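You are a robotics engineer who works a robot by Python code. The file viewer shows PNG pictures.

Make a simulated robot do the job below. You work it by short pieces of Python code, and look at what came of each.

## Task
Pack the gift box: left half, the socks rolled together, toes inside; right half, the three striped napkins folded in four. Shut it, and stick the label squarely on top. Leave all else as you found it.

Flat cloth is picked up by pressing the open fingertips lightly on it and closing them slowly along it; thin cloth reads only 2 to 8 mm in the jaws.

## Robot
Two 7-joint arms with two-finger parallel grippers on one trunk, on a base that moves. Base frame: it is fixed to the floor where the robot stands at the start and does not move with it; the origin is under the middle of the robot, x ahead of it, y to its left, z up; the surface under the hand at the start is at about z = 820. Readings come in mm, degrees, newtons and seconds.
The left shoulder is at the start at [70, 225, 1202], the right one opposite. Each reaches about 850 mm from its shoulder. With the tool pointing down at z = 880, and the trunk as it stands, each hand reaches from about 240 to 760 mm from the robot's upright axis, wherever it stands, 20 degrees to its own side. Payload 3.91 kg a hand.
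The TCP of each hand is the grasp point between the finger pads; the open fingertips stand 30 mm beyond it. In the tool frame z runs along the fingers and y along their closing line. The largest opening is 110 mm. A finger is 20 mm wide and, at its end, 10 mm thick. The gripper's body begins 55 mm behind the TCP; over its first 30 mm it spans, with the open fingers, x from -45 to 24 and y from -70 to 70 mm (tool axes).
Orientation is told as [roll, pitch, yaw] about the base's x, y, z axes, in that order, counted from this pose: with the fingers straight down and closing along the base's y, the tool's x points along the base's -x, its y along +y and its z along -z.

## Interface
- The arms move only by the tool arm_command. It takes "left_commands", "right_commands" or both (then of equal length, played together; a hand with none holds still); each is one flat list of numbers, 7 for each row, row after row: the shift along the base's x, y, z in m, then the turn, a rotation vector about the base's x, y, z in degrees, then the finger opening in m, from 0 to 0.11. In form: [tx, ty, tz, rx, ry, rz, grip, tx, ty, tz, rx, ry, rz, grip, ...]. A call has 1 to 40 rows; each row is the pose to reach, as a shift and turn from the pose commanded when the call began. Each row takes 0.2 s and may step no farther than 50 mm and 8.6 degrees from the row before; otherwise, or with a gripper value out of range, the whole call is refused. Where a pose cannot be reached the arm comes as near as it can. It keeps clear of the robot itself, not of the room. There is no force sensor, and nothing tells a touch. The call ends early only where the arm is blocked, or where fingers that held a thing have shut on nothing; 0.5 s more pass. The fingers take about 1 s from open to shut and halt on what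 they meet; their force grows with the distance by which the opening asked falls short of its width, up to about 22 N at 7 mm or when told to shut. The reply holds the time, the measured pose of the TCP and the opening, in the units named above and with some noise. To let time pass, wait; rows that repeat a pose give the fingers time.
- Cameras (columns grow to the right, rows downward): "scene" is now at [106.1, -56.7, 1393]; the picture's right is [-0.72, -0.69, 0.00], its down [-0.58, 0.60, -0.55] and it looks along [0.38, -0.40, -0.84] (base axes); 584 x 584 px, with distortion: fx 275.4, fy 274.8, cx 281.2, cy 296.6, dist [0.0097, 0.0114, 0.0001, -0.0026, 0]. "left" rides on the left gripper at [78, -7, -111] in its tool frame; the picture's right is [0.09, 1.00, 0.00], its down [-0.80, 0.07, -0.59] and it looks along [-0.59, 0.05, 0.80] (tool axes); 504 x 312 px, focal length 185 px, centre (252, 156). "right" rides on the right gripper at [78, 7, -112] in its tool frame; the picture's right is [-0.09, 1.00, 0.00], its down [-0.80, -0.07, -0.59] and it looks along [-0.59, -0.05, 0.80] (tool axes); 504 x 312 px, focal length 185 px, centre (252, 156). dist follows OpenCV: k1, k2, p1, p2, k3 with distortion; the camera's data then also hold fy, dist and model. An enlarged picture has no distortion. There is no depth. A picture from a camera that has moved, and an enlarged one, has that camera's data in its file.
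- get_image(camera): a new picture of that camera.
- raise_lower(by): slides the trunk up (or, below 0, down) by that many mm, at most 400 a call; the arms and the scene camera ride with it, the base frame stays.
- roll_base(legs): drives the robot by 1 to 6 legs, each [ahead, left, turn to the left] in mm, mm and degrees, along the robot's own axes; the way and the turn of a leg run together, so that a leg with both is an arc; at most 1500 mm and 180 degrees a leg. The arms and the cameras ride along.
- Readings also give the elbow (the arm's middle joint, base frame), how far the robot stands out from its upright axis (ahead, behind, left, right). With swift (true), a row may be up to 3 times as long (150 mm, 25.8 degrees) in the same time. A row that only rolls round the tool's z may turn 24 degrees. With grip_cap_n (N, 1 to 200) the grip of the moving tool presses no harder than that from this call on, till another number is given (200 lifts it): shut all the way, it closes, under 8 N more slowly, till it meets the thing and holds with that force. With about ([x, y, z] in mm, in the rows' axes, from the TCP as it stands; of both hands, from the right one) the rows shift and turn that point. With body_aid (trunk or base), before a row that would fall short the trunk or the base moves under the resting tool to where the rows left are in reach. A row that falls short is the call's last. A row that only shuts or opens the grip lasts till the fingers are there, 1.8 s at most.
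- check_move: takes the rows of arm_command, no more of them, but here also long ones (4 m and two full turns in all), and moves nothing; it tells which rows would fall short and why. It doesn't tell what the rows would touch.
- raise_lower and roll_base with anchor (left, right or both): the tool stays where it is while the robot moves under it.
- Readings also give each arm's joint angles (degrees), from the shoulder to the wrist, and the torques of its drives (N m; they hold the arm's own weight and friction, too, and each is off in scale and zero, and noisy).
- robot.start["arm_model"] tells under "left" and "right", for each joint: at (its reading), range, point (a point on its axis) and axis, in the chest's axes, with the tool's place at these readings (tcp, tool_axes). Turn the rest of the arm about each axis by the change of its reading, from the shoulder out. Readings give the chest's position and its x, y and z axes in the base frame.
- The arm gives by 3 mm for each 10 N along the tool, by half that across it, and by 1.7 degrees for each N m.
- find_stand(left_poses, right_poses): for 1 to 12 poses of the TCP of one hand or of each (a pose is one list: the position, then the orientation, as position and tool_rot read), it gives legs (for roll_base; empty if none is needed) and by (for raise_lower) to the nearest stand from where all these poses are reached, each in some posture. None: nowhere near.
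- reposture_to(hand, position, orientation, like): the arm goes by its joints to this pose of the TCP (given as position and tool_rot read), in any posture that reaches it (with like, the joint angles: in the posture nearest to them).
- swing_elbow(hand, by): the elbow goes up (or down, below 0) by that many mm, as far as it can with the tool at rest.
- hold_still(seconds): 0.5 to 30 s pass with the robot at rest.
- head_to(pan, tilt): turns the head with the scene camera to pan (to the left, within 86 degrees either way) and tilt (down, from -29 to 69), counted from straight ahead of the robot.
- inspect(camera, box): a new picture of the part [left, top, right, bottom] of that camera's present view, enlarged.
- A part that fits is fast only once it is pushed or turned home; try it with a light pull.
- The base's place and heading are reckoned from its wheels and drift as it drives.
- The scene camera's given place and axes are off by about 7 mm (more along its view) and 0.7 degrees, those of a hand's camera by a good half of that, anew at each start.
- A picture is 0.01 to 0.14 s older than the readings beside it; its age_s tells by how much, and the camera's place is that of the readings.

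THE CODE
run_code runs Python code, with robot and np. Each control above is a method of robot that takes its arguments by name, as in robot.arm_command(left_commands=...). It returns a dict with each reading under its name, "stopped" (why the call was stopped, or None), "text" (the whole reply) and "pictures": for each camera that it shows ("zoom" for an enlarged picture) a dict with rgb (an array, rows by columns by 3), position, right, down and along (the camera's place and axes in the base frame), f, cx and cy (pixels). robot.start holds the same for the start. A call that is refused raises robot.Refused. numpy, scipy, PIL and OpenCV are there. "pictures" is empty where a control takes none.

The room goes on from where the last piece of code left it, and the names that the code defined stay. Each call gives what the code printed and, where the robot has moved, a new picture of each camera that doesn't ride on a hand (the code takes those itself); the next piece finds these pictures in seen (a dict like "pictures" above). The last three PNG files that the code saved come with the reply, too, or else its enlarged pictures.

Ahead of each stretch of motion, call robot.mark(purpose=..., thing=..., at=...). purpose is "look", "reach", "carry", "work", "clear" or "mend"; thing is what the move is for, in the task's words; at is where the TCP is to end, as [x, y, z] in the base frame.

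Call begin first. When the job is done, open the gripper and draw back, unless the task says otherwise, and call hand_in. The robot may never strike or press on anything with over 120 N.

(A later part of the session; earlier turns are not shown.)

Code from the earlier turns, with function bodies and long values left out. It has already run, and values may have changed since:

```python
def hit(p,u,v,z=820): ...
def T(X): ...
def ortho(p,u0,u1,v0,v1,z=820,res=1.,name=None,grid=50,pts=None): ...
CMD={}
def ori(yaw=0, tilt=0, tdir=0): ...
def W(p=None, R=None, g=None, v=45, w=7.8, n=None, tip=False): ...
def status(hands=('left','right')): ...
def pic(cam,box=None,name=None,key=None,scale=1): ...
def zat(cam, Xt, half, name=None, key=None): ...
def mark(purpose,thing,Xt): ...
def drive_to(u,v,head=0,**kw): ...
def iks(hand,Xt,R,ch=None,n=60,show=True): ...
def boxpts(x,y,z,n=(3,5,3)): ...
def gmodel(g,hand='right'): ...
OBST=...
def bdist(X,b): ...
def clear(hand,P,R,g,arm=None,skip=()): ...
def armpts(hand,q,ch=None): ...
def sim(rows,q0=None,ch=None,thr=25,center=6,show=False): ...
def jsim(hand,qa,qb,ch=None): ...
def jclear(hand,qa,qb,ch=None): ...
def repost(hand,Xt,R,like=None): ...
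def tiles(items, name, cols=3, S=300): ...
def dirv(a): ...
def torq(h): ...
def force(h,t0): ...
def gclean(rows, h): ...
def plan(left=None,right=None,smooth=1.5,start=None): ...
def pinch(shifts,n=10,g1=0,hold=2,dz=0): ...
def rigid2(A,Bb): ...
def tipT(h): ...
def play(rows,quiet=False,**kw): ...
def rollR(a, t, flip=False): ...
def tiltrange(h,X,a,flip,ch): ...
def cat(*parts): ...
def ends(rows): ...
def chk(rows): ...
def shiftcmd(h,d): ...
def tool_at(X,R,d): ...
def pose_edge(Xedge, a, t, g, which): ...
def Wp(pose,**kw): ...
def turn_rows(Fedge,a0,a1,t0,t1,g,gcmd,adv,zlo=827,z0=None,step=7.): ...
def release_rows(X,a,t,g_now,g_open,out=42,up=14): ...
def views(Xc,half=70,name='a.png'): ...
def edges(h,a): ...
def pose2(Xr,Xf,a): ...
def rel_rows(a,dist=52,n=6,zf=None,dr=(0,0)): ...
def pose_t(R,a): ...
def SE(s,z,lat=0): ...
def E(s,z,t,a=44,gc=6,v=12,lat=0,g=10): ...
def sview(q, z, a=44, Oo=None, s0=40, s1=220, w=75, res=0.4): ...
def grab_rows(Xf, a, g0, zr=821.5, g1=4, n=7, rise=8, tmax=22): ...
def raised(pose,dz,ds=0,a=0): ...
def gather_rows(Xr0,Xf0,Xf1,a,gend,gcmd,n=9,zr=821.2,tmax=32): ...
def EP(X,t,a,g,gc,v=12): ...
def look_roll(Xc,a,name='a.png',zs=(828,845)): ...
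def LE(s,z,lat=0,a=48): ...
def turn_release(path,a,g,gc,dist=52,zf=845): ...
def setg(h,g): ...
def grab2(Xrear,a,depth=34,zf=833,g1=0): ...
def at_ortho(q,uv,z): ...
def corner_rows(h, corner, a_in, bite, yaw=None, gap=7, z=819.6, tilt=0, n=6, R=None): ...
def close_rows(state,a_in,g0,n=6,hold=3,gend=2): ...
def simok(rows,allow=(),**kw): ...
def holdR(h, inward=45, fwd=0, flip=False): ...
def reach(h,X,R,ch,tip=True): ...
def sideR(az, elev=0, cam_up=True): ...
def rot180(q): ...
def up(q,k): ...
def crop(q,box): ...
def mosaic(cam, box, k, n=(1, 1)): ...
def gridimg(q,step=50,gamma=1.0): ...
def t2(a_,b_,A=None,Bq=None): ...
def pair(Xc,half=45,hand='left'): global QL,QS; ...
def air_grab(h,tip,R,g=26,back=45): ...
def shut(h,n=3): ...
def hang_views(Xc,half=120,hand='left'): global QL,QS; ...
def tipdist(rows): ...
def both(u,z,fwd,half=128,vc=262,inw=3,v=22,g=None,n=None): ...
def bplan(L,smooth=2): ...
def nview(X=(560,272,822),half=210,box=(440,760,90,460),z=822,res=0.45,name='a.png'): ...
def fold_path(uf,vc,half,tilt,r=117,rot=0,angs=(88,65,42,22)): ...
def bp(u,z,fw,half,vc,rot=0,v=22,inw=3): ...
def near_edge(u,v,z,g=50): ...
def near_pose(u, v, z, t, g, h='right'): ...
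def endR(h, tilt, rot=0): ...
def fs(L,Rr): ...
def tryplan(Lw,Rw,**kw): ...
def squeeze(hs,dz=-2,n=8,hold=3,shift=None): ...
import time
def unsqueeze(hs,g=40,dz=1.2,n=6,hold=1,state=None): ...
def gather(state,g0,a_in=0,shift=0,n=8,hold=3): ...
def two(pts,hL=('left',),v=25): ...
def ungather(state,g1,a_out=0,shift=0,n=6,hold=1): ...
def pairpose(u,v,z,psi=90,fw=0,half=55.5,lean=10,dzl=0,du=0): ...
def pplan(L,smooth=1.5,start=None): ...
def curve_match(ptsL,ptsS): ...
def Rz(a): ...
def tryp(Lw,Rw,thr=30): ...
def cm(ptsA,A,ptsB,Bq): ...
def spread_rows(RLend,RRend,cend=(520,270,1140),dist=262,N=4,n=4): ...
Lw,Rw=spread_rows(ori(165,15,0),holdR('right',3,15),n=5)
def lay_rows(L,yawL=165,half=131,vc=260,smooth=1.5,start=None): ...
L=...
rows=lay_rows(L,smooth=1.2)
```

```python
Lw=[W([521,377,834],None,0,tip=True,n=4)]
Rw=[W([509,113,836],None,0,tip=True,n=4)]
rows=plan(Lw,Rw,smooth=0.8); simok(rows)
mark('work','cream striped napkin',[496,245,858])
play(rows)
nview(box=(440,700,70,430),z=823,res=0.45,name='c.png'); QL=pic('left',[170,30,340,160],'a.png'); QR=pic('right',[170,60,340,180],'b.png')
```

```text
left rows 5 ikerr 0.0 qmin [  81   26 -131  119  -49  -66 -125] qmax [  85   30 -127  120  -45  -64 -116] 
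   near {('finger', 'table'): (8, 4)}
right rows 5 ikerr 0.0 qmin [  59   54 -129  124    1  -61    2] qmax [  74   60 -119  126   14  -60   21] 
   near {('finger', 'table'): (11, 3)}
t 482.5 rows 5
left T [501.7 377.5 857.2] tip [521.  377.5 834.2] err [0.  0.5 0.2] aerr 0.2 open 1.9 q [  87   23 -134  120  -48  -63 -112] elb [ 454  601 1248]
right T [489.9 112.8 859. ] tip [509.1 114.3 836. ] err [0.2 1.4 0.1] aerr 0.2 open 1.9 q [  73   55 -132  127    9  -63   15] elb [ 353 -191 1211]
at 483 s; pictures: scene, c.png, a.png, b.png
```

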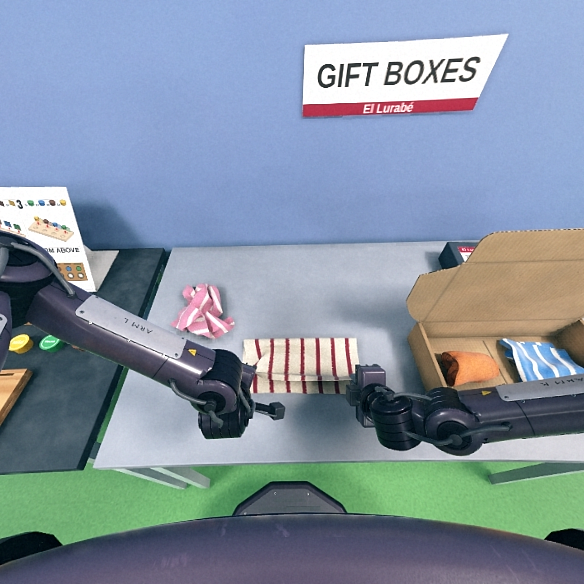

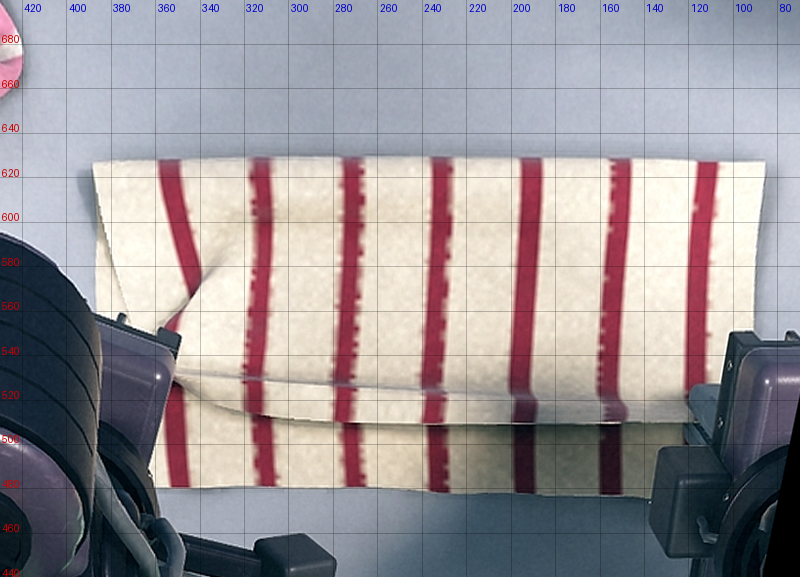

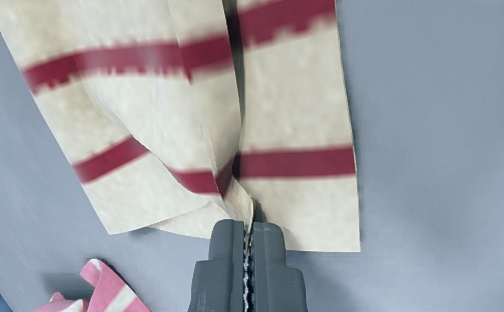

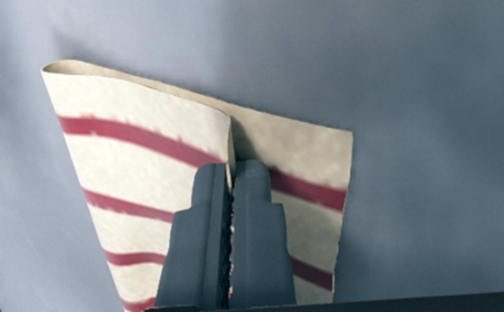

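```python
def rel_rows(h,g=22,n=3):
    P,R,_=CMD[h]; y=R[:,1]*np.sign(R[2,1])   # closing axis, upward sense
    return [(P+y*(g-2)/2*np.clip((i-0.8)/n,0,1),R,2+(g-2)*min(1,i/n)) for i in range(1,n+2)]
r1={h:rel_rows(h) for h in ('left','right')}
e=ends(r1)
tl=T(e['left'][0]+30*e['left'][1][:,2]); tr=T(e['right'][0]+30*e['right'][1][:,2]); print(tl,tr)
Lw=[W(tl+[-22,6,8],tip=True,n=3),W(tl+[-42,10,32],tip=True,n=2),W([530,350,900],ori(120,12,0),30,tip=True),W([585,285,895],ori(165,4,180),38,tip=True),W([610,238,862],ori(180,8,180),38,tip=True)]
Rw=[W(tr+[-22,0,6],tip=True,n=3),W(tr+[-42,0,30],tip=True,n=2),W([470,150,900],ori(55,20,0),30,tip=True),W([480,205,890],ori(20,12,0),38,tip=True),W([497,238,862],ori(6,10,0),38,tip=True)]
r2=plan(Lw,Rw,start=e); rows=cat(r1,r2)
try: simok(rows); print('OK',tipdist(rows))
except Exception as ex: print(ex)
```

```text
[528.2  373.58 840.04] [516.66 113.   842.43]
left rows 26 ikerr 6.5 qmin [  -6  -21 -131   69  -82 -113 -170] qmax [  85   40   -3  127   -1  -64 -116] 
   near {('finger', 'table'): (6, 2)}
right rows 26 ikerr 0.0 qmin [ -19    5 -128  114  -49 -104  -16] qmax [ 68  66 -13 137  28 -61  41] 
   near {('finger', 'table'): (9, 2)}
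26 right hand would fall short: row 18, 19, 20, 21, 22, 23, 24, 25, 26 (row 18: the arm would meet the robot's body; short by 8.0 mm and 6.0 degrees; another posture of the arm reaches the last pose; with body_aid the robot looks for a place from which the rows are in reach)
reach
at 483 s; pictures: scene
```

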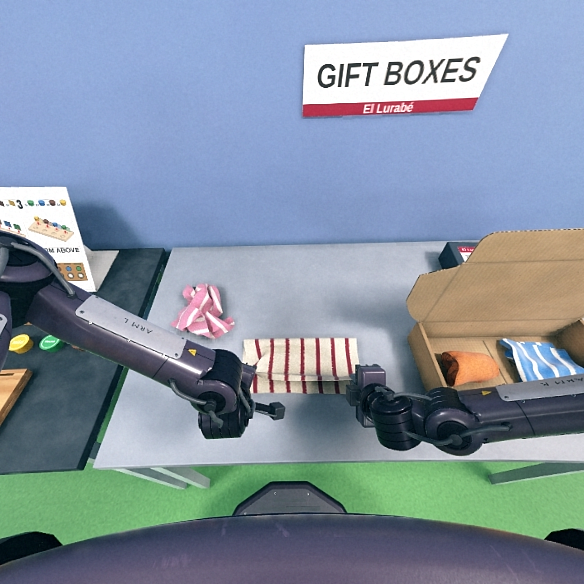

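```python
Lw=[W(tl+[-22,6,8],tip=True,n=3),W(tl+[-36,10,32],ori(72,30,0),tip=True,n=2),W([520,365,900],ori(95,4,0),30,tip=True),W([585,290,895],ori(150,4,180),38,tip=True),W([610,238,862],ori(180,8,180),38,tip=True)]
Rw=[W(tr+[-22,0,6],tip=True,n=3),W(tr+[-36,0,30],holdR('right',3,30),tip=True,n=2),W([500,135,905],ori(88,0,0),30,tip=True),W([490,200,895],ori(35,6,0),38,tip=True),W([497,238,862],ori(6,10,0),38,tip=True)]
r2=plan(Lw,Rw,start=e); rows=cat(r1,r2)
try: simok(rows); print('OK',tipdist(rows))
except Exception as ex: print(ex)
```

```text
left rows 26 ikerr 0.0 qmin [  70   -7 -131   53  -77  -68 -125] qmax [  94   39 -103  125  -47   20  -28] 
   near {('finger', 'table'): (6, 2)}
right rows 26 ikerr 0.0 qmin [  38   20 -128  108  -80  -63   -7] qmax [ 93  66 -71 133  18  -8 170] 
   near {('finger', 'table'): (9, 2)}
OK [264, 263, 262, 261, 262, 263, 265, 267, 269, 268, 260, 251, 242, 232, 217, 199, 182, 167, 153, 142, 133, 123, 115, 111, 112, 113]
at 483 s; pictures: scene
```

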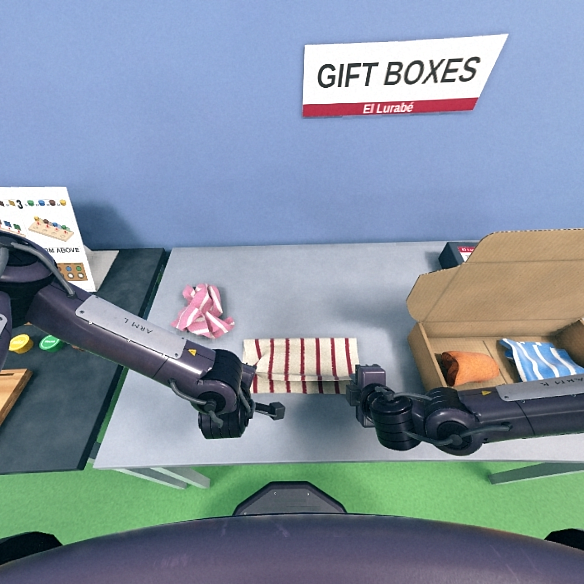

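```python
r2=plan(Lw[:3],Rw[:3],start=e); rows=cat(r1,r2); simok(rows)
mark('clear','cream striped napkin',[510,250,932])
play(rows,grip_cap_n=200)
nview(box=(440,700,70,430),z=823,res=0.45,name='c.png'); QL=pic('left',None,'a.png',scale=2); QR=pic('right',None,'b.png',scale=2)
```

```text
left rows 15 ikerr 0.0 qmin [  70   25 -131  110  -77  -68 -125] qmax [  92   39 -103  125  -47   -8  -96] 
   near {('finger', 'table'): (6, 2)}
right rows 15 ikerr 0.0 qmin [  38   40 -128  115  -79  -63   -7] qmax [ 90  66 -71 133  18  -7  76] 
   near {('finger', 'table'): (9, 2)}
t 486.7 rows 15
left T [517.9 365.6 930. ] tip [519.9 365.6 900.1] err [0.  0.6 0.1] aerr 0.3 open 29.1 q [  91   31 -108  111  -73   -9  -96] elb [ 442  634 1278]
right T [500.3 135.8 935.4] tip [500.4 135.7 905.4] err [0.3 0.8 0.4] aerr 0.2 open 29.8 q [ 80  41 -94 114 -84 -12  75] elb [ 415 -135 1235]
at 487 s; pictures: scene, c.png, a.png, b.png
```

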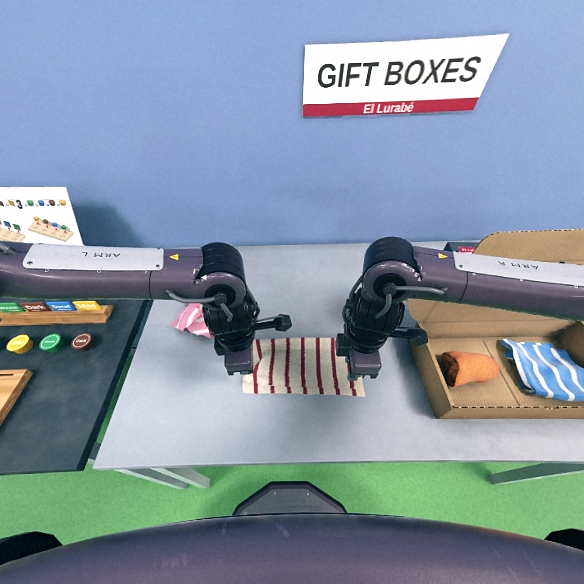

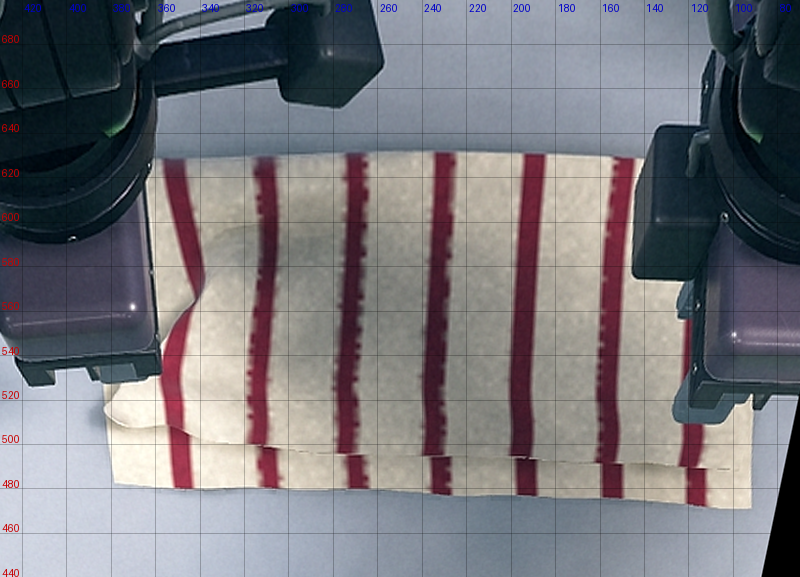

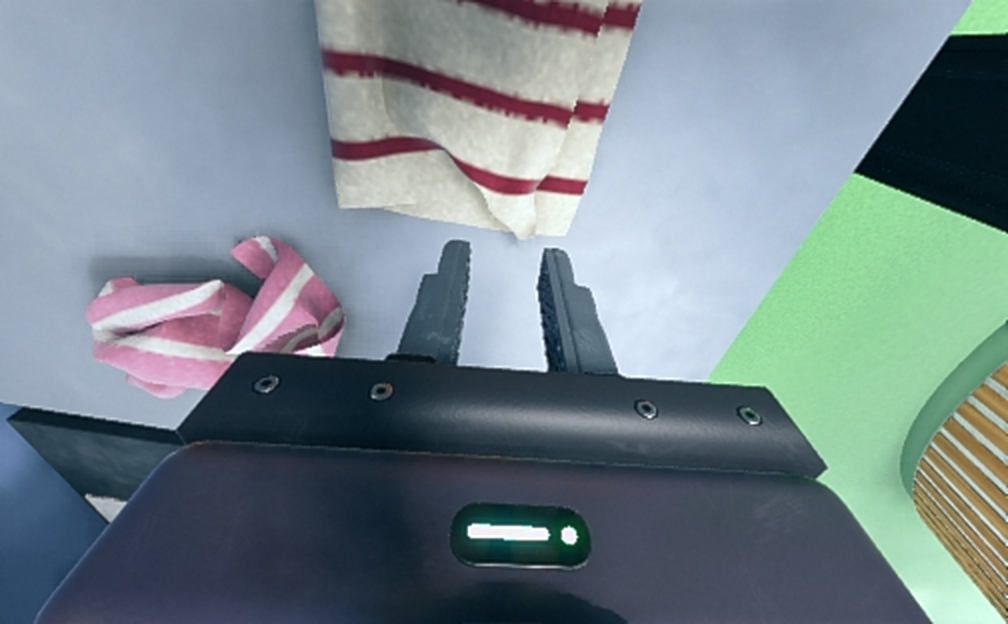

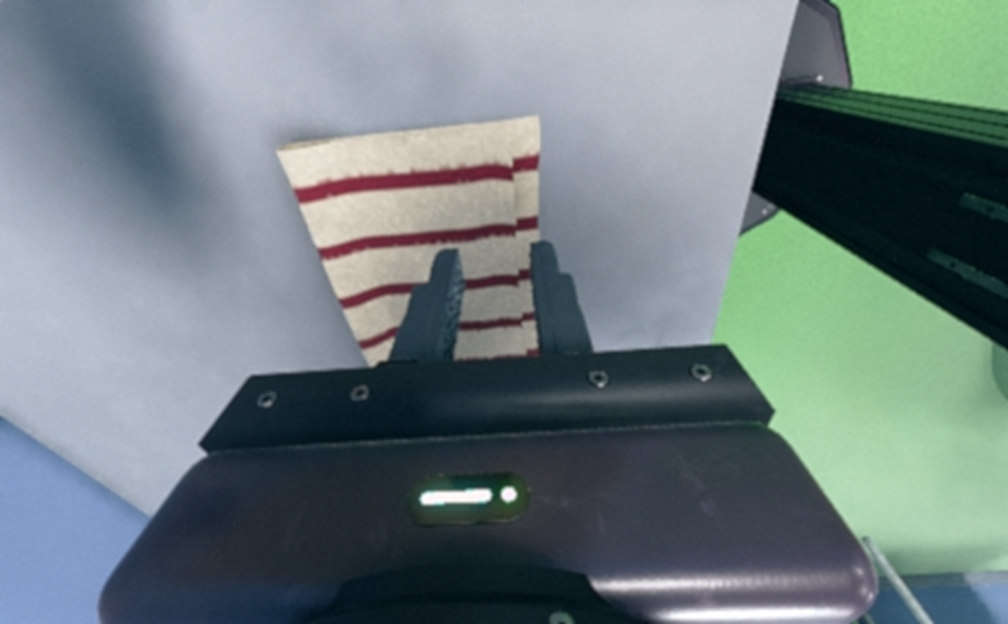

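```python
Lw=[W([585,290,893],ori(150,4,180),38,tip=True),W([612,234.5,858],ori(180,8,180),38,tip=True),W([612,234.5,821],tip=True,v=14)]
Rw=[W([490,200,893],ori(35,6,0),38,tip=True),W([496.5,235.5,858],ori(5,10,1),38,tip=True),W([496.5,235.5,820.3],tip=True,v=14)]
rows=plan(Lw,Rw); simok(rows,allow=('table',)); print(tipdist(rows))
mark('reach','cream striped napkin',[554,235,851])
play(rows)
QR=pic('right'); ortho(QR,450,560,80,400,z=821,res=0.35,name='b.png',grid=20); QL=pic('left',None,'a.png',scale=2)
```

```text
left rows 16 ikerr 0.0 qmin [  81  -11 -118   45  -71   -7  -93] qmax [  95   29 -110  109  -70   19  -29] 
   near {('finger', 'table'): (2, 15)}
right rows 16 ikerr 0.0 qmin [  70   21 -111  103  -78  -32   78] qmax [  93   40 -101  116  -70   -8  170] 
   near {('finger', 'table'): (0, 15)}
[225, 210, 194, 178, 164, 151, 141, 132, 123, 116, 113, 114, 115, 116, 116, 116]
t 490.2 rows 16
left T [616.4 234.8 852.8] tip [612.2 234.7 823.1] err [0.2 0.3 2.1] aerr 0.2 open 38.1 q [  82   -9 -117   48  -69   18  -30] elb [ 465  430 1230]
right T [491.2 236.2 852. ] tip [496.6 236.3 822.5] err [-0.1  0.8  2.2] aerr 0.2 open 37.5 q [  78   19 -109  105  -69  -27  169] elb [ 459  -35 1211]
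at 490 s; pictures: scene, b.png, a.png
```

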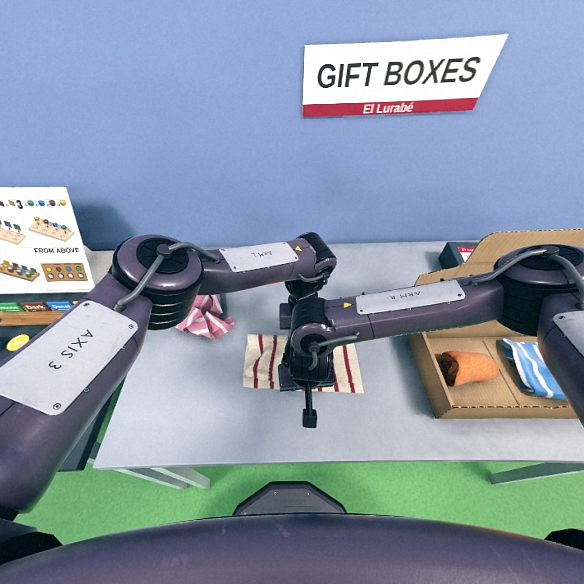

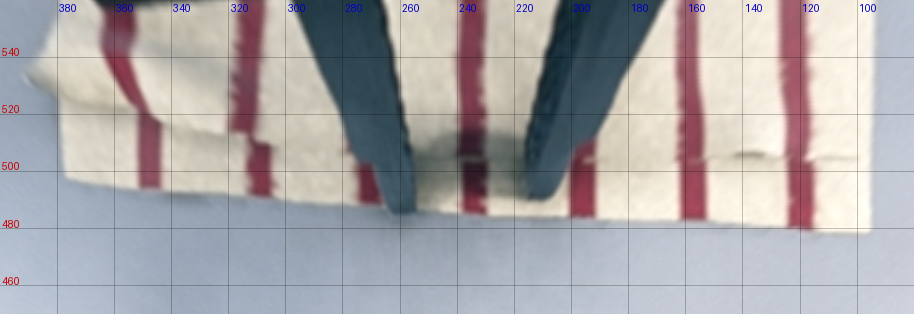

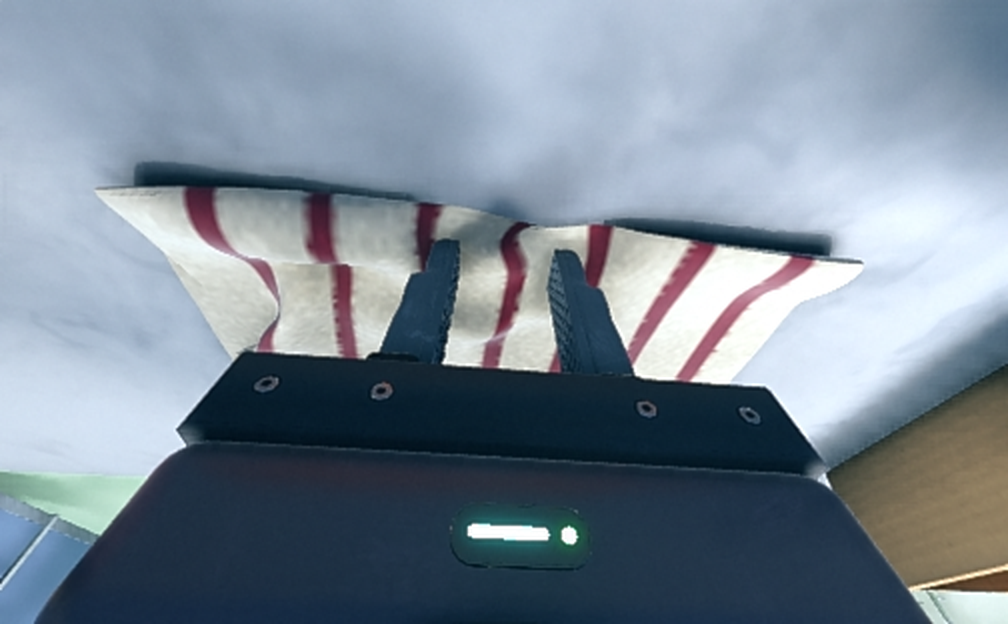

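```python
Rw=[W([497,236,827],tip=True,n=1),W([505,236,827],ori(2,10,0),tip=True,n=1),W([505.5,236,820.2],tip=True,n=2)]
r1=plan(None,Rw,smooth=0.3); e=ends(r1)
r2={'left':gather(CMD['left'],38,n=9,hold=2),'right':gather(e['right'],38,n=9,hold=2)}
rows=cat(r1,r2); simok(rows,allow=('table',))
mark('reach','cream striped napkin',[558,235,851])
play(rows,grip_cap_n=22); setg('left',0); setg('right',0)
QR=pic('right'); ortho(QR,460,570,80,400,z=821,res=0.35,name='b.png',grid=20); QL=pic('left',[150,60,360,180],'a.png'); pic('right',[200,80,305,145],'c.png');
```

```text
right rows 16 ikerr 0.0 qmin [  67   21 -106  101  -76  -33  164] qmax [ 75  22 -97 104 -71 -29 167] 
   near {('finger', 'table'): (0, 4)}
left rows 16 ikerr 0.0 qmin [  80  -11 -118   43  -71   17  -33] qmax [  81  -11 -116   44  -70   19  -32] 
   near {('finger', 'table'): (2, 15)}
t 495.9 rows 16
right T [500.8 237.  852.7] tip [506.1 237.1 823.2] err [0.5 1.  3. ] aerr 0.3 open 3.1 q [  78   19 -108  103  -69  -27  170] elb [ 459  -37 1210]
left T [616.7 234.9 853. ] tip [612.6 234.8 823.3] err [0.6 0.4 2.3] aerr 0.3 open 1.9 q [  82  -10 -117   47  -69   18  -30] elb [ 465  429 1229]
at 496 s; pictures: scene, b.png, a.png, c.png
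```

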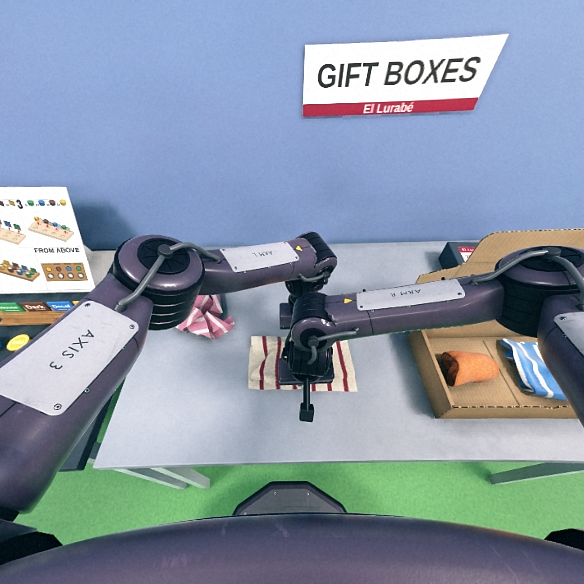

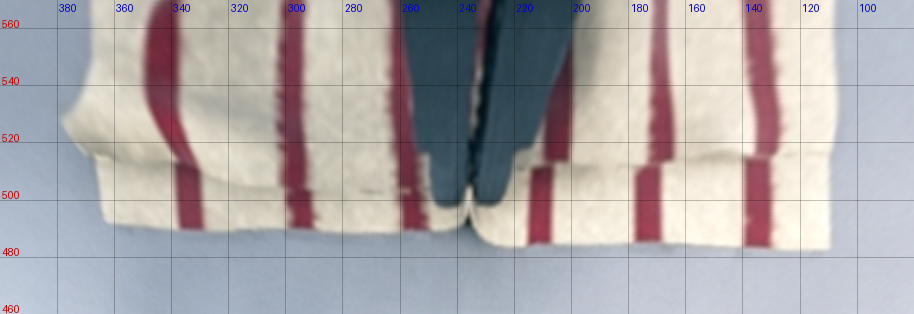

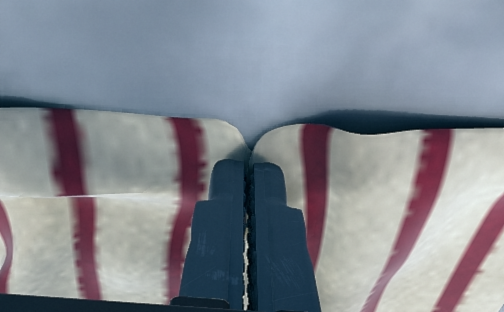

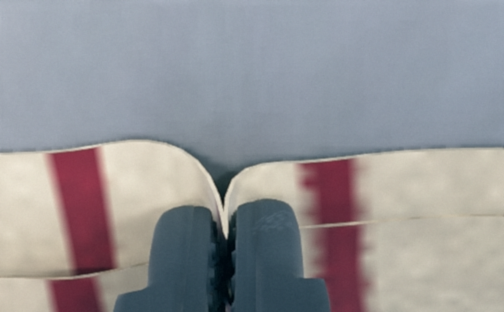

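```python
L=[dict(u=559,v=235,z=862,psi=4,half=53.5,n=3),dict(u=559,v=238,z=925,psi=12,half=53.5,n=3),dict(u=558,v=245,z=975,psi=27,half=53.5,n=3),dict(u=555,v=253,z=1012,psi=48,half=53.5,n=3),dict(u=548,v=262,z=1042,psi=70,fw=8,half=53.5,n=3),dict(u=535,v=268,z=1065,psi=90,fw=24,half=53.5,n=4)]
rows=pplan(L); simok(rows,allow=('table',))
mark('carry','cream striped napkin',[523,268,1092])
play(rows)
QS=zat('scene',[535,268,1000],120,'c.png')
QL=pic('left',[150,30,360,170],'a.png'); QR=pic('right',[150,30,360,170],'b.png');
```

```text
left rows 21 ikerr 0.0 qmin [  82  -11 -117   45  -73   -6  -31] qmax [ 119   35 -106  130  -65   29   93] 
   near {('finger', 'table'): (6, 0)}
right rows 21 ikerr 0.0 qmin [  74   21 -110  102  -77  -28   94] qmax [ 122   35 -101  131  -65    7  169] 
   near {('finger', 'table'): (5, 0)}
t 500.6 rows 21
left T [ 523.   328.1 1091.2] tip [ 535.   322.9 1064.2] err [-0.   1.4 -0.8] aerr 0.1 open 1.9 q [ 114   36 -101  131  -71   -8   93] elb [ 409  655 1378]
right T [ 523.5  209.9 1092.1] tip [ 535.5  215.1 1065.1] err [0.5 0.6 0.1] aerr 0.3 open 2.8 q [ 119   36 -106  132  -67   -6   94] elb [ 404 -113 1398]
at 501 s; pictures: scene, c.png, a.png, b.png
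```

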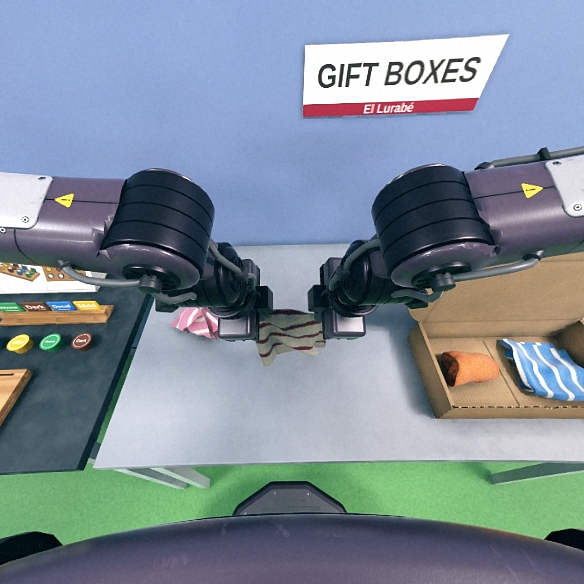

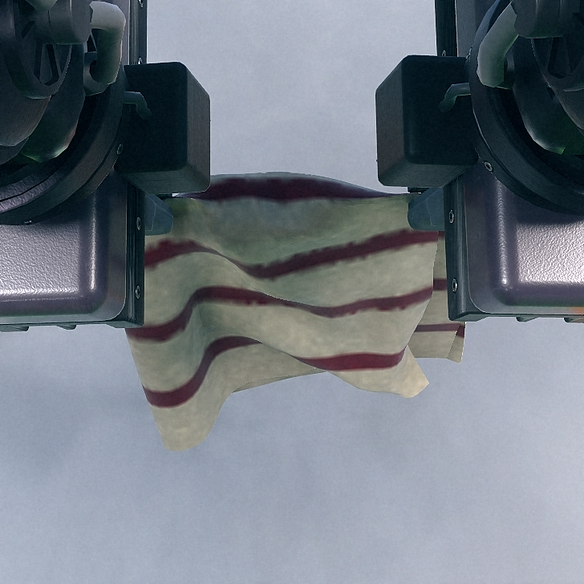

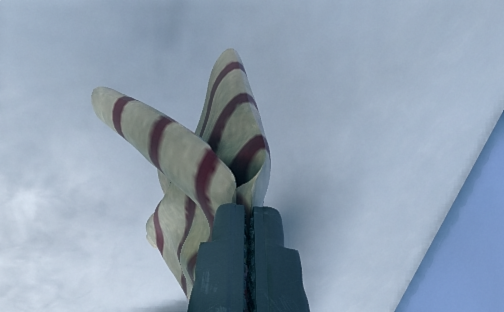

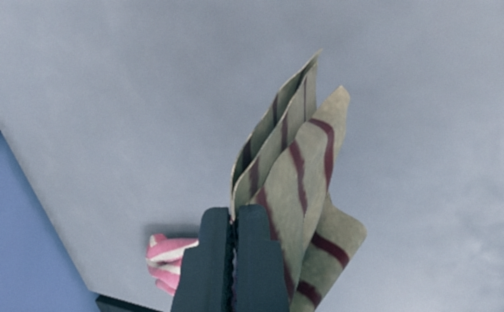

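```python
print('near tube',t2((97,88),(180,450),QL,QS), t2((366,234),(180,450),QR,QS))
print('near outer corner',t2((343,86),(420,395),QR,QS))
print('inner corners',t2((322,48),(461,361),QR,QS), t2((316,60),(450,358),QR,QS))
for z in (950,935,925): print('far tube',z,T(hit(QL,229,49,z)))
print(tipT('left'),tipT('right'))
```

```text
near tube (array([505.2, 317.6, 916.2]), [0.5, 0.5]) (array([499.2, 317.5, 931.4]), [1.6, 1.6])
near outer corner (array([524.7, 211.2, 931.7]), [2.1, 2.1])
inner corners (array([538.3, 191.2, 935.1]), [0.8, 0.8]) (array([540.3, 196.5, 936.4]), [1.8, 1.8])
far tube 950 [573.47 346.3  950.  ]
far tube 935 [579.66 341.29 935.  ]
far tube 925 [583.79 337.95 925.  ]
[ 535.   321.5 1065. ] [ 535.   214.5 1065. ]
at 501 s; pictures: none, as the robot has not moved
```

```python
mark('carry','cream striped napkin',[560,-346,1020])
drive_to(103,-346,0)
vc=-345
rows=pplan([dict(u=560,v=vc,z=1035,fw=36,half=53.5,n=3),dict(u=592,v=vc,z=998,fw=48,half=53.5,n=4)]); simok(rows)
```

```text
base [  97.8 -349.9    0. ] 0.1 None [450.0, 260.0, 450.0, 460.0]
left rows 9 ikerr 0.0 qmin [  96   35 -113  128  -69  -53   73] qmax [ 115   38 -104  132  -54  -10   92] 
   near {('finger', 'lid'): (22, 8), ('finger', 'flaps'): (21, 8)}
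right rows 9 ikerr 0.0 qmin [  98   31 -114  127  -66  -52   79] qmax [ 119   36 -108  131  -56   -9   93] 
   near {('finger', 'lid'): (22, 8), ('finger', 'flaps'): (21, 8)}
at 505 s; pictures: scene
```

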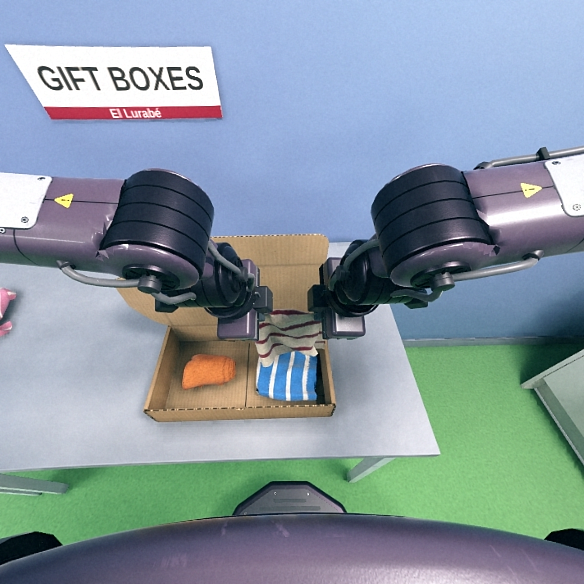

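```python
q=zat('scene',[520,-300,860],210)
ortho(q,400,660,-480,-200,z=823,res=0.4,name='b.png',grid=20)
QL=pic('left',None,'a.png',scale=1.6); status()
```

```text
left T [ 518.4 -294.7 1091.7] tip [ 530.4 -299.9 1064.7] err [0. 0. 0.] aerr 0.0 open 1.9 q [ 114   36 -101  131  -71   -8   93] elb [ 404   35 1378]
right T [ 518.1 -412.7 1091.7] tip [ 530.  -407.5 1064.7] err [0. 0. 0.] aerr 0.0 open 2.8 q [ 119   36 -106  131  -67   -6   94] elb [ 398 -734 1398]
at 505 s; pictures: b.png, a.png
```

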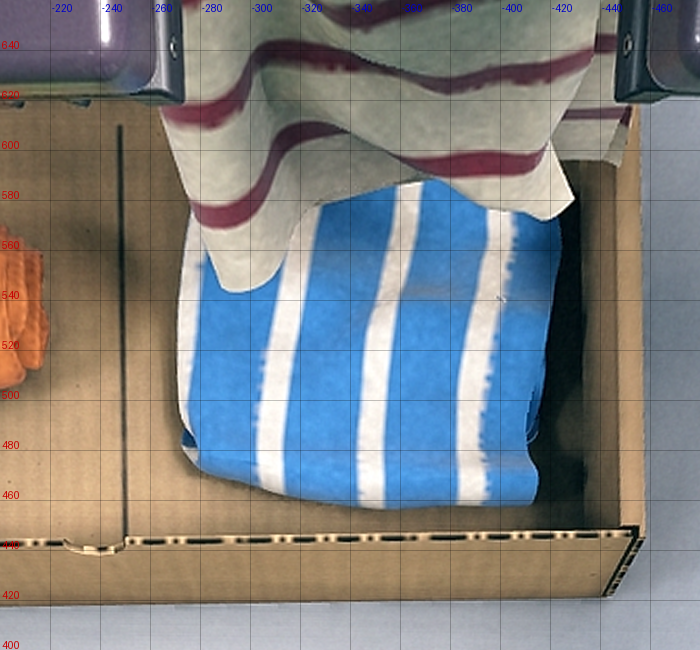

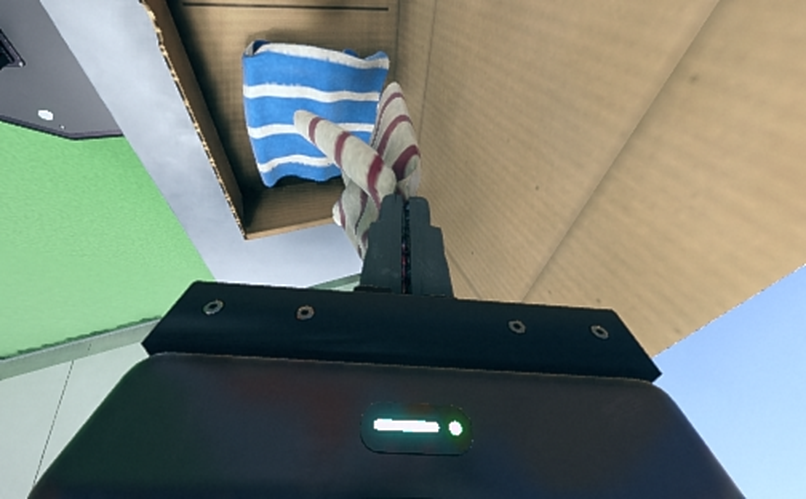

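```python
OB0={k:(list(a),list(b)) for k,(a,b) in OBST.items()}
def boxshift(du,dv=0):
    for k in ('wallL','wallR','wallF','wallB','lid','flaps','disp'):
        a,b=OB0[k]; OBST[k]=([a[0]+du,a[1]+dv,a[2]],[b[0]+du,b[1]+dv,b[2]])
boxshift(-4.5,0)
vc=-339
rows=pplan([dict(u=560,v=vc,z=1035,fw=36,half=53.5,n=3),dict(u=594,v=vc,z=995,fw=48,half=53.5,n=4)]); simok(rows)
mark('carry','cream striped napkin',[572,vc,1015])
play(rows)
QS=zat('scene',[590,-339,900],110,'c.png')
QL=pic('left',[110,20,340,180],'a.png'); QR=pic('right',[170,20,400,180],'b.png');
```

```text
left rows 9 ikerr 0.0 qmin [  95   35 -112  128  -69  -53   69] qmax [ 115   40 -104  132  -51  -10   92] 
   near {('finger', 'lid'): (16, 8), ('finger', 'flaps'): (15, 8)}
right rows 9 ikerr 0.0 qmin [  98   30 -114  126  -66  -52   80] qmax [ 119   35 -107  131  -56   -9   94] 
   near {('finger', 'lid'): (16, 8), ('finger', 'flaps'): (15, 8)}
t 508.2 rows 9
left T [ 572.2 -278.7 1015.4] tip [ 594.2 -284.   995.7] err [0.1 1.6 0.6] aerr 0.1 open 1.9 q [ 102   37 -118  129  -50  -52   74] elb [ 417   42 1321]
right T [ 572.  -395.6 1014.2] tip [ 594.  -390.5  994.4] err [-0.   2.1 -0.6] aerr 0.2 open 2.8 q [ 107   26 -121  126  -54  -50   88] elb [ 440 -691 1349]
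at 509 s; pictures: scene, c.png, a.png, b.png
```

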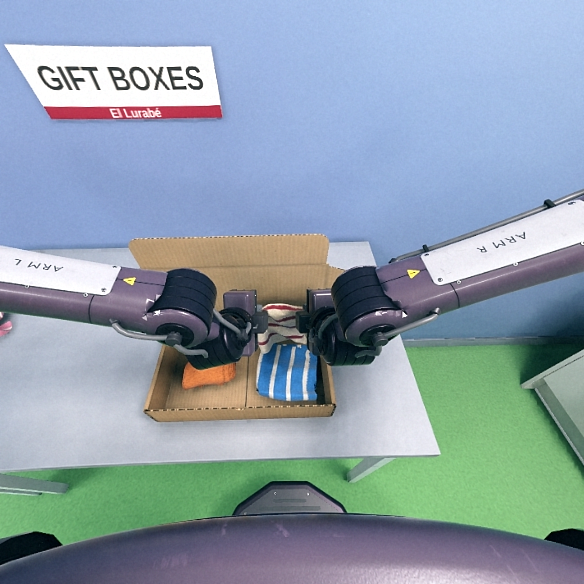

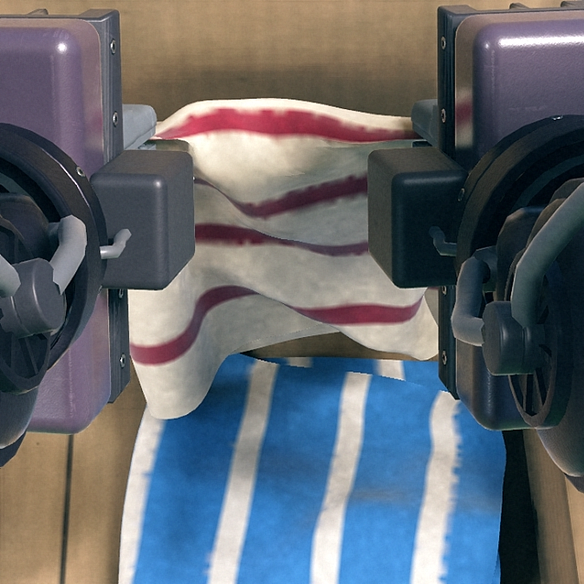

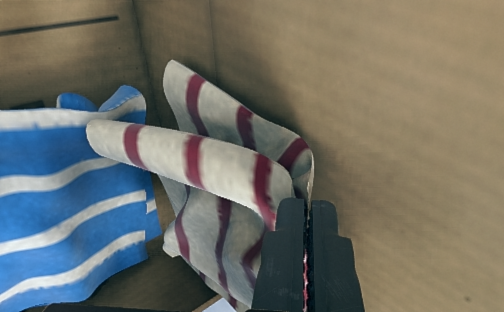

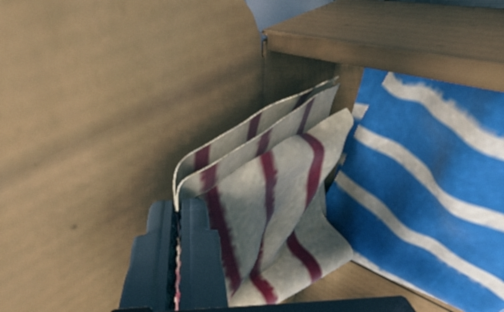

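```python
print('near tube',t2((87,131),(168,419),QL,QS), t2((355,257),(168,419),QR,QS))
print('near outer corner',t2((345,109),(425,360),QR,QS), t2((168,255),(425,360),QL,QS), t2((168,255),(345,109),QL,QR))
for z in (880,870,860): print('far tube',z,T(hit(QL,170,60,z)), 'inner corner',T(hit(QR,340,78,z)))
for z in (845,835): print('blue tube',T(hit(QL,130,100,z)))
```

```text
near tube (array([ 563.4, -291. ,  855. ]), [2.2, 2.2]) (array([ 558.7, -290.6,  862.4]), [1.4, 1.4])
near outer corner (array([ 591.8, -391.5,  854.5]), [5.2, 5.2]) (array([ 581.2, -391.2,  871.2]), [4.2, 4.2]) (array([ 588.5, -396.9,  869.2]), [1.7, 1.7])
far tube 880 [ 610.64 -255.92  880.  ] inner corner [ 591.68 -416.58  880.  ]
far tube 870 [ 616.34 -259.57  870.  ] inner corner [ 596.87 -412.6   870.  ]
far tube 860 [ 622.05 -263.22  860.  ] inner corner [ 602.05 -408.63  860.  ]
blue tube [ 598.86 -286.1   845.  ]
blue tube [ 603.18 -290.51  835.  ]
at 509 s; pictures: none, as the robot has not moved
```

```python
h_=53.5
def D(u,z,fw,n,v=None,**k): return dict(u=u,v=vc if v is None else v,z=z,fw=fw,half=k.pop('half',h_),n=n,**k)
L1=[D(535,1046,28,3),D(430,1052,6,4),D(378,1035,-3,2),D(372,988,-4,3)]
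L2=[D(420,971,0,3),D(470,957,7,3),D(505,928,13,2),D(531,893,19,2),D(553,870,22,2),D(580,862,24,3)]
rows=pplan(L1+L2,smooth=1.2)
try: simok(rows); print('OK')
except Exception as ex: print(ex)
```

```text
left rows 29 ikerr 0.0 qmin [  78   35 -113  109  -71  -48   59] qmax [ 118   38 -103  141  -51   15  105] 
   near {('finger', 'lid'): (23, 0), ('finger', 'flaps'): (22, 0), ('body', 'lid'): (6, 28), ('body', 'flaps'): (5, 28)}
right rows 29 ikerr 0.0 qmin [  78   30 -117  107  -68  -46   62] qmax [ 119   34 -103  139  -51   15  108] 
   near {('finger', 'wallR'): (21, 28), ('finger', 'lid'): (23, 0), ('finger', 'flaps'): (22, 0), ('body', 'wallR'): (8, 28), ('body', 'lid'): (6, 28), ('body', 'flaps'): (5, 28)}
clearance left ('body', 'flaps') 5
at 509 s; pictures: none, as the robot has not moved
```

```python
L2=[D(420,971,0,3),D(470,957,7,3),D(505,928,13,2),D(531,893,19,2),D(553,871,24,2),D(577,864,28,3)]
rows=pplan(L1+L2,smooth=1.2); simok(rows)
rows=pplan(L1+L2[:2],smooth=1.2)
mark('carry','cream striped napkin',[563,vc,890])
play(rows)
QS=zat('scene',[450,-339,900],130,'c.png')
QL=pic('left',None,'a.png',scale=1.6); QR=pic('right',None,'b.png',scale=1.6);
```

```text
left rows 29 ikerr 0.0 qmin [  76   35 -113  112  -71  -48   57] qmax [ 118   38 -103  141  -47   15  105] 
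   near {('finger', 'lid'): (23, 0), ('finger', 'flaps'): (22, 0), ('body', 'lid'): (16, 28), ('body', 'flaps'): (15, 28)}
right rows 29 ikerr 0.0 qmin [  77   30 -117  110  -68  -46   61] qmax [ 119   34 -103  139  -48   15  108] 
   near {('finger', 'wallR'): (21, 28), ('finger', 'lid'): (23, 0), ('finger', 'flaps'): (22, 0), ('body', 'wallR'): (4, 28), ('body', 'lid'): (16, 28), ('body', 'flaps'): (15, 28)}
Traceback (most recent call last):
  File "code185", line 2, in <module>
    rows=pplan(L1+L2,smooth=1.2); simok(rows)
                                  ~~~~~^^^^^^
  File "code73", line 8, in simok
    if d<(-3 if k==('finger','table') else 5) and k not in allow and k[1] not in allow: raise RuntimeError(f'clearance {h} {k} {d:.0f}')
                                                                                        ^^^^^^^^^^^^^^^^^^^^^^^^^^^^^^^^^^^^^^^^^^^^^^^^
RuntimeError: clearance right ('body', 'wallR') 4
at 509 s; pictures: none, as the robot has not moved
```

```python
L2=[D(420,971,0,3),D(470,957,7,3),D(505,928,13,2),D(531,893,19,2),D(553,872,23,2),D(576,866,26,3)]
rows=pplan(L1+L2,smooth=1.2); simok(rows)
rows=pplan(L1+L2[:2],smooth=1.2)
mark('carry','cream striped napkin',[563,vc,890])
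play(rows)
QS=zat('scene',[450,-339,900],130,'c.png')
QL=pic('left',None,'a.png',scale=1.6); QR=pic('right',None,'b.png',scale=1.6);
```

```text
left rows 29 ikerr 0.0 qmin [  77   35 -113  111  -71  -48   59] qmax [ 118   38 -103  141  -50   15  105] 
   near {('finger', 'lid'): (23, 0), ('finger', 'flaps'): (22, 0), ('body', 'lid'): (13, 28), ('body', 'flaps'): (12, 28)}
right rows 29 ikerr 0.0 qmin [  78   30 -117  110  -68  -46   62] qmax [ 119   34 -103  139  -50   15  108] 
   near {('finger', 'wallR'): (21, 28), ('finger', 'lid'): (23, 0), ('finger', 'flaps'): (22, 0), ('body', 'wallR'): (9, 28), ('body', 'lid'): (13, 28), ('body', 'flaps'): (12, 28)}
t 513.0 rows 20
left T [ 466.2 -279.1  987.2] tip [ 469.8 -284.3  957.9] err [-0.2  1.2  0.9] aerr 0.2 open 1.9 q [ 102   37 -110  128  -64   -7   88] elb [ 417   41 1325]
right T [ 466.1 -395.1  987.1] tip [ 469.7 -389.9  957.8] err [-0.3  2.6  0.8] aerr 0.0 open 2.5 q [ 105   31 -112  127  -62   -6   93] elb [ 432 -711 1340]
at 513 s; pictures: scene, c.png, a.png, b.png
```

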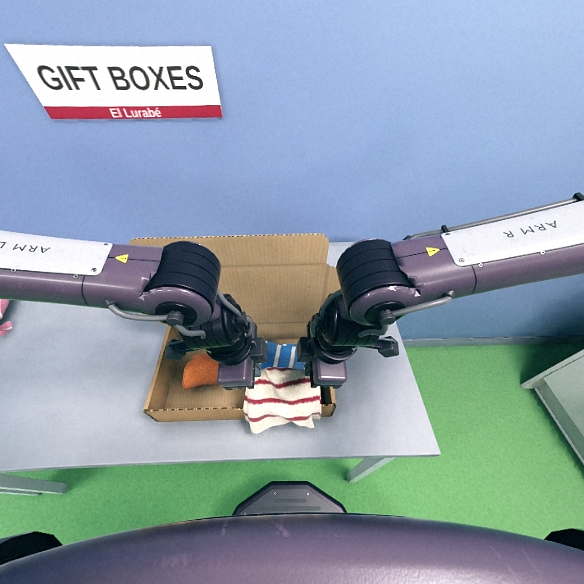

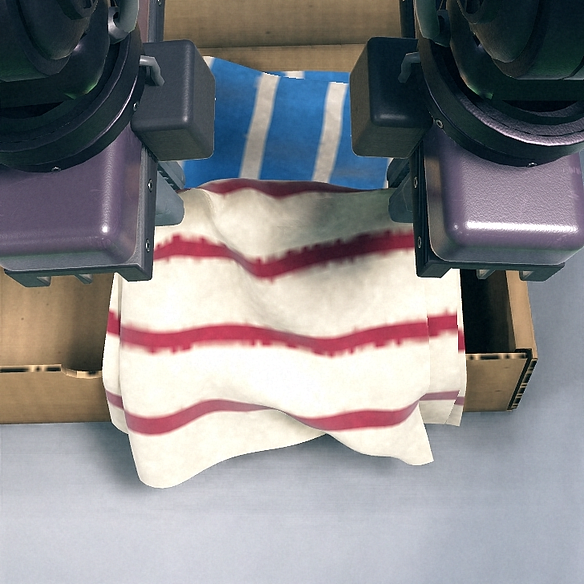

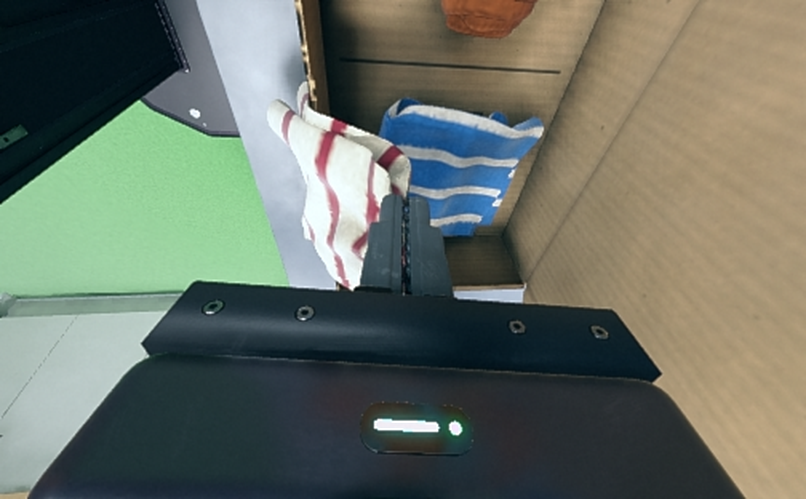

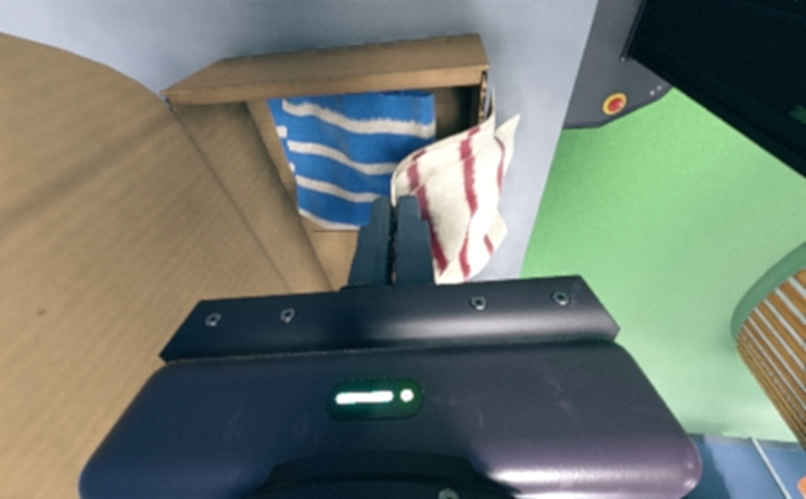

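```python
print(T(hit(QS,103,370,902)),T(hit(QS,465,350,902)))
vc=-344.5
L2=[D(505,928,13,2),D(531,893,19,2),D(553,872,23,2),D(576,866,26,4)]
rows=pplan(L2,smooth=1.0); simok(rows)
mark('carry','cream striped napkin',[563,vc,892])
play(rows)
QS=zat('scene',[520,-339,860],130,'c.png')
QL=pic('left',None,'a.png',scale=1.6); QR=pic('right',None,'b.png',scale=1.6);
```

```text
[ 416.89 -257.53  902.  ] [ 423.56 -412.95  902.  ]
left rows 11 ikerr 0.0 qmin [  77   34 -112  110  -63  -38   59] qmax [ 101   37 -104  126  -51   -9   87] 
   near {('body', 'lid'): (13, 10), ('body', 'flaps'): (12, 10)}
right rows 11 ikerr 0.0 qmin [  77   32 -114  110  -61  -38   61] qmax [ 103   35 -105  125  -51   -8   90] 
   near {('finger', 'wallR'): (16, 9), ('body', 'wallR'): (9, 10), ('body', 'lid'): (13, 10), ('body', 'flaps'): (12, 10)}
t 515.7 rows 11
left T [ 563.  -285.1  893.2] tip [ 575.9 -290.3  866.6] err [-0.1  0.7  0.6] aerr 0.2 open 1.9 q [  90   32 -120  112  -43  -33   68] elb [ 434   20 1270]
right T [ 562.7 -400.8  892.6] tip [ 575.6 -395.6  866. ] err [-0.3  2.4  0. ] aerr 0.2 open 2.5 q [  93   27 -124  111  -42  -32   73] elb [ 447 -697 1283]
at 516 s; pictures: scene, c.png, a.png, b.png
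```

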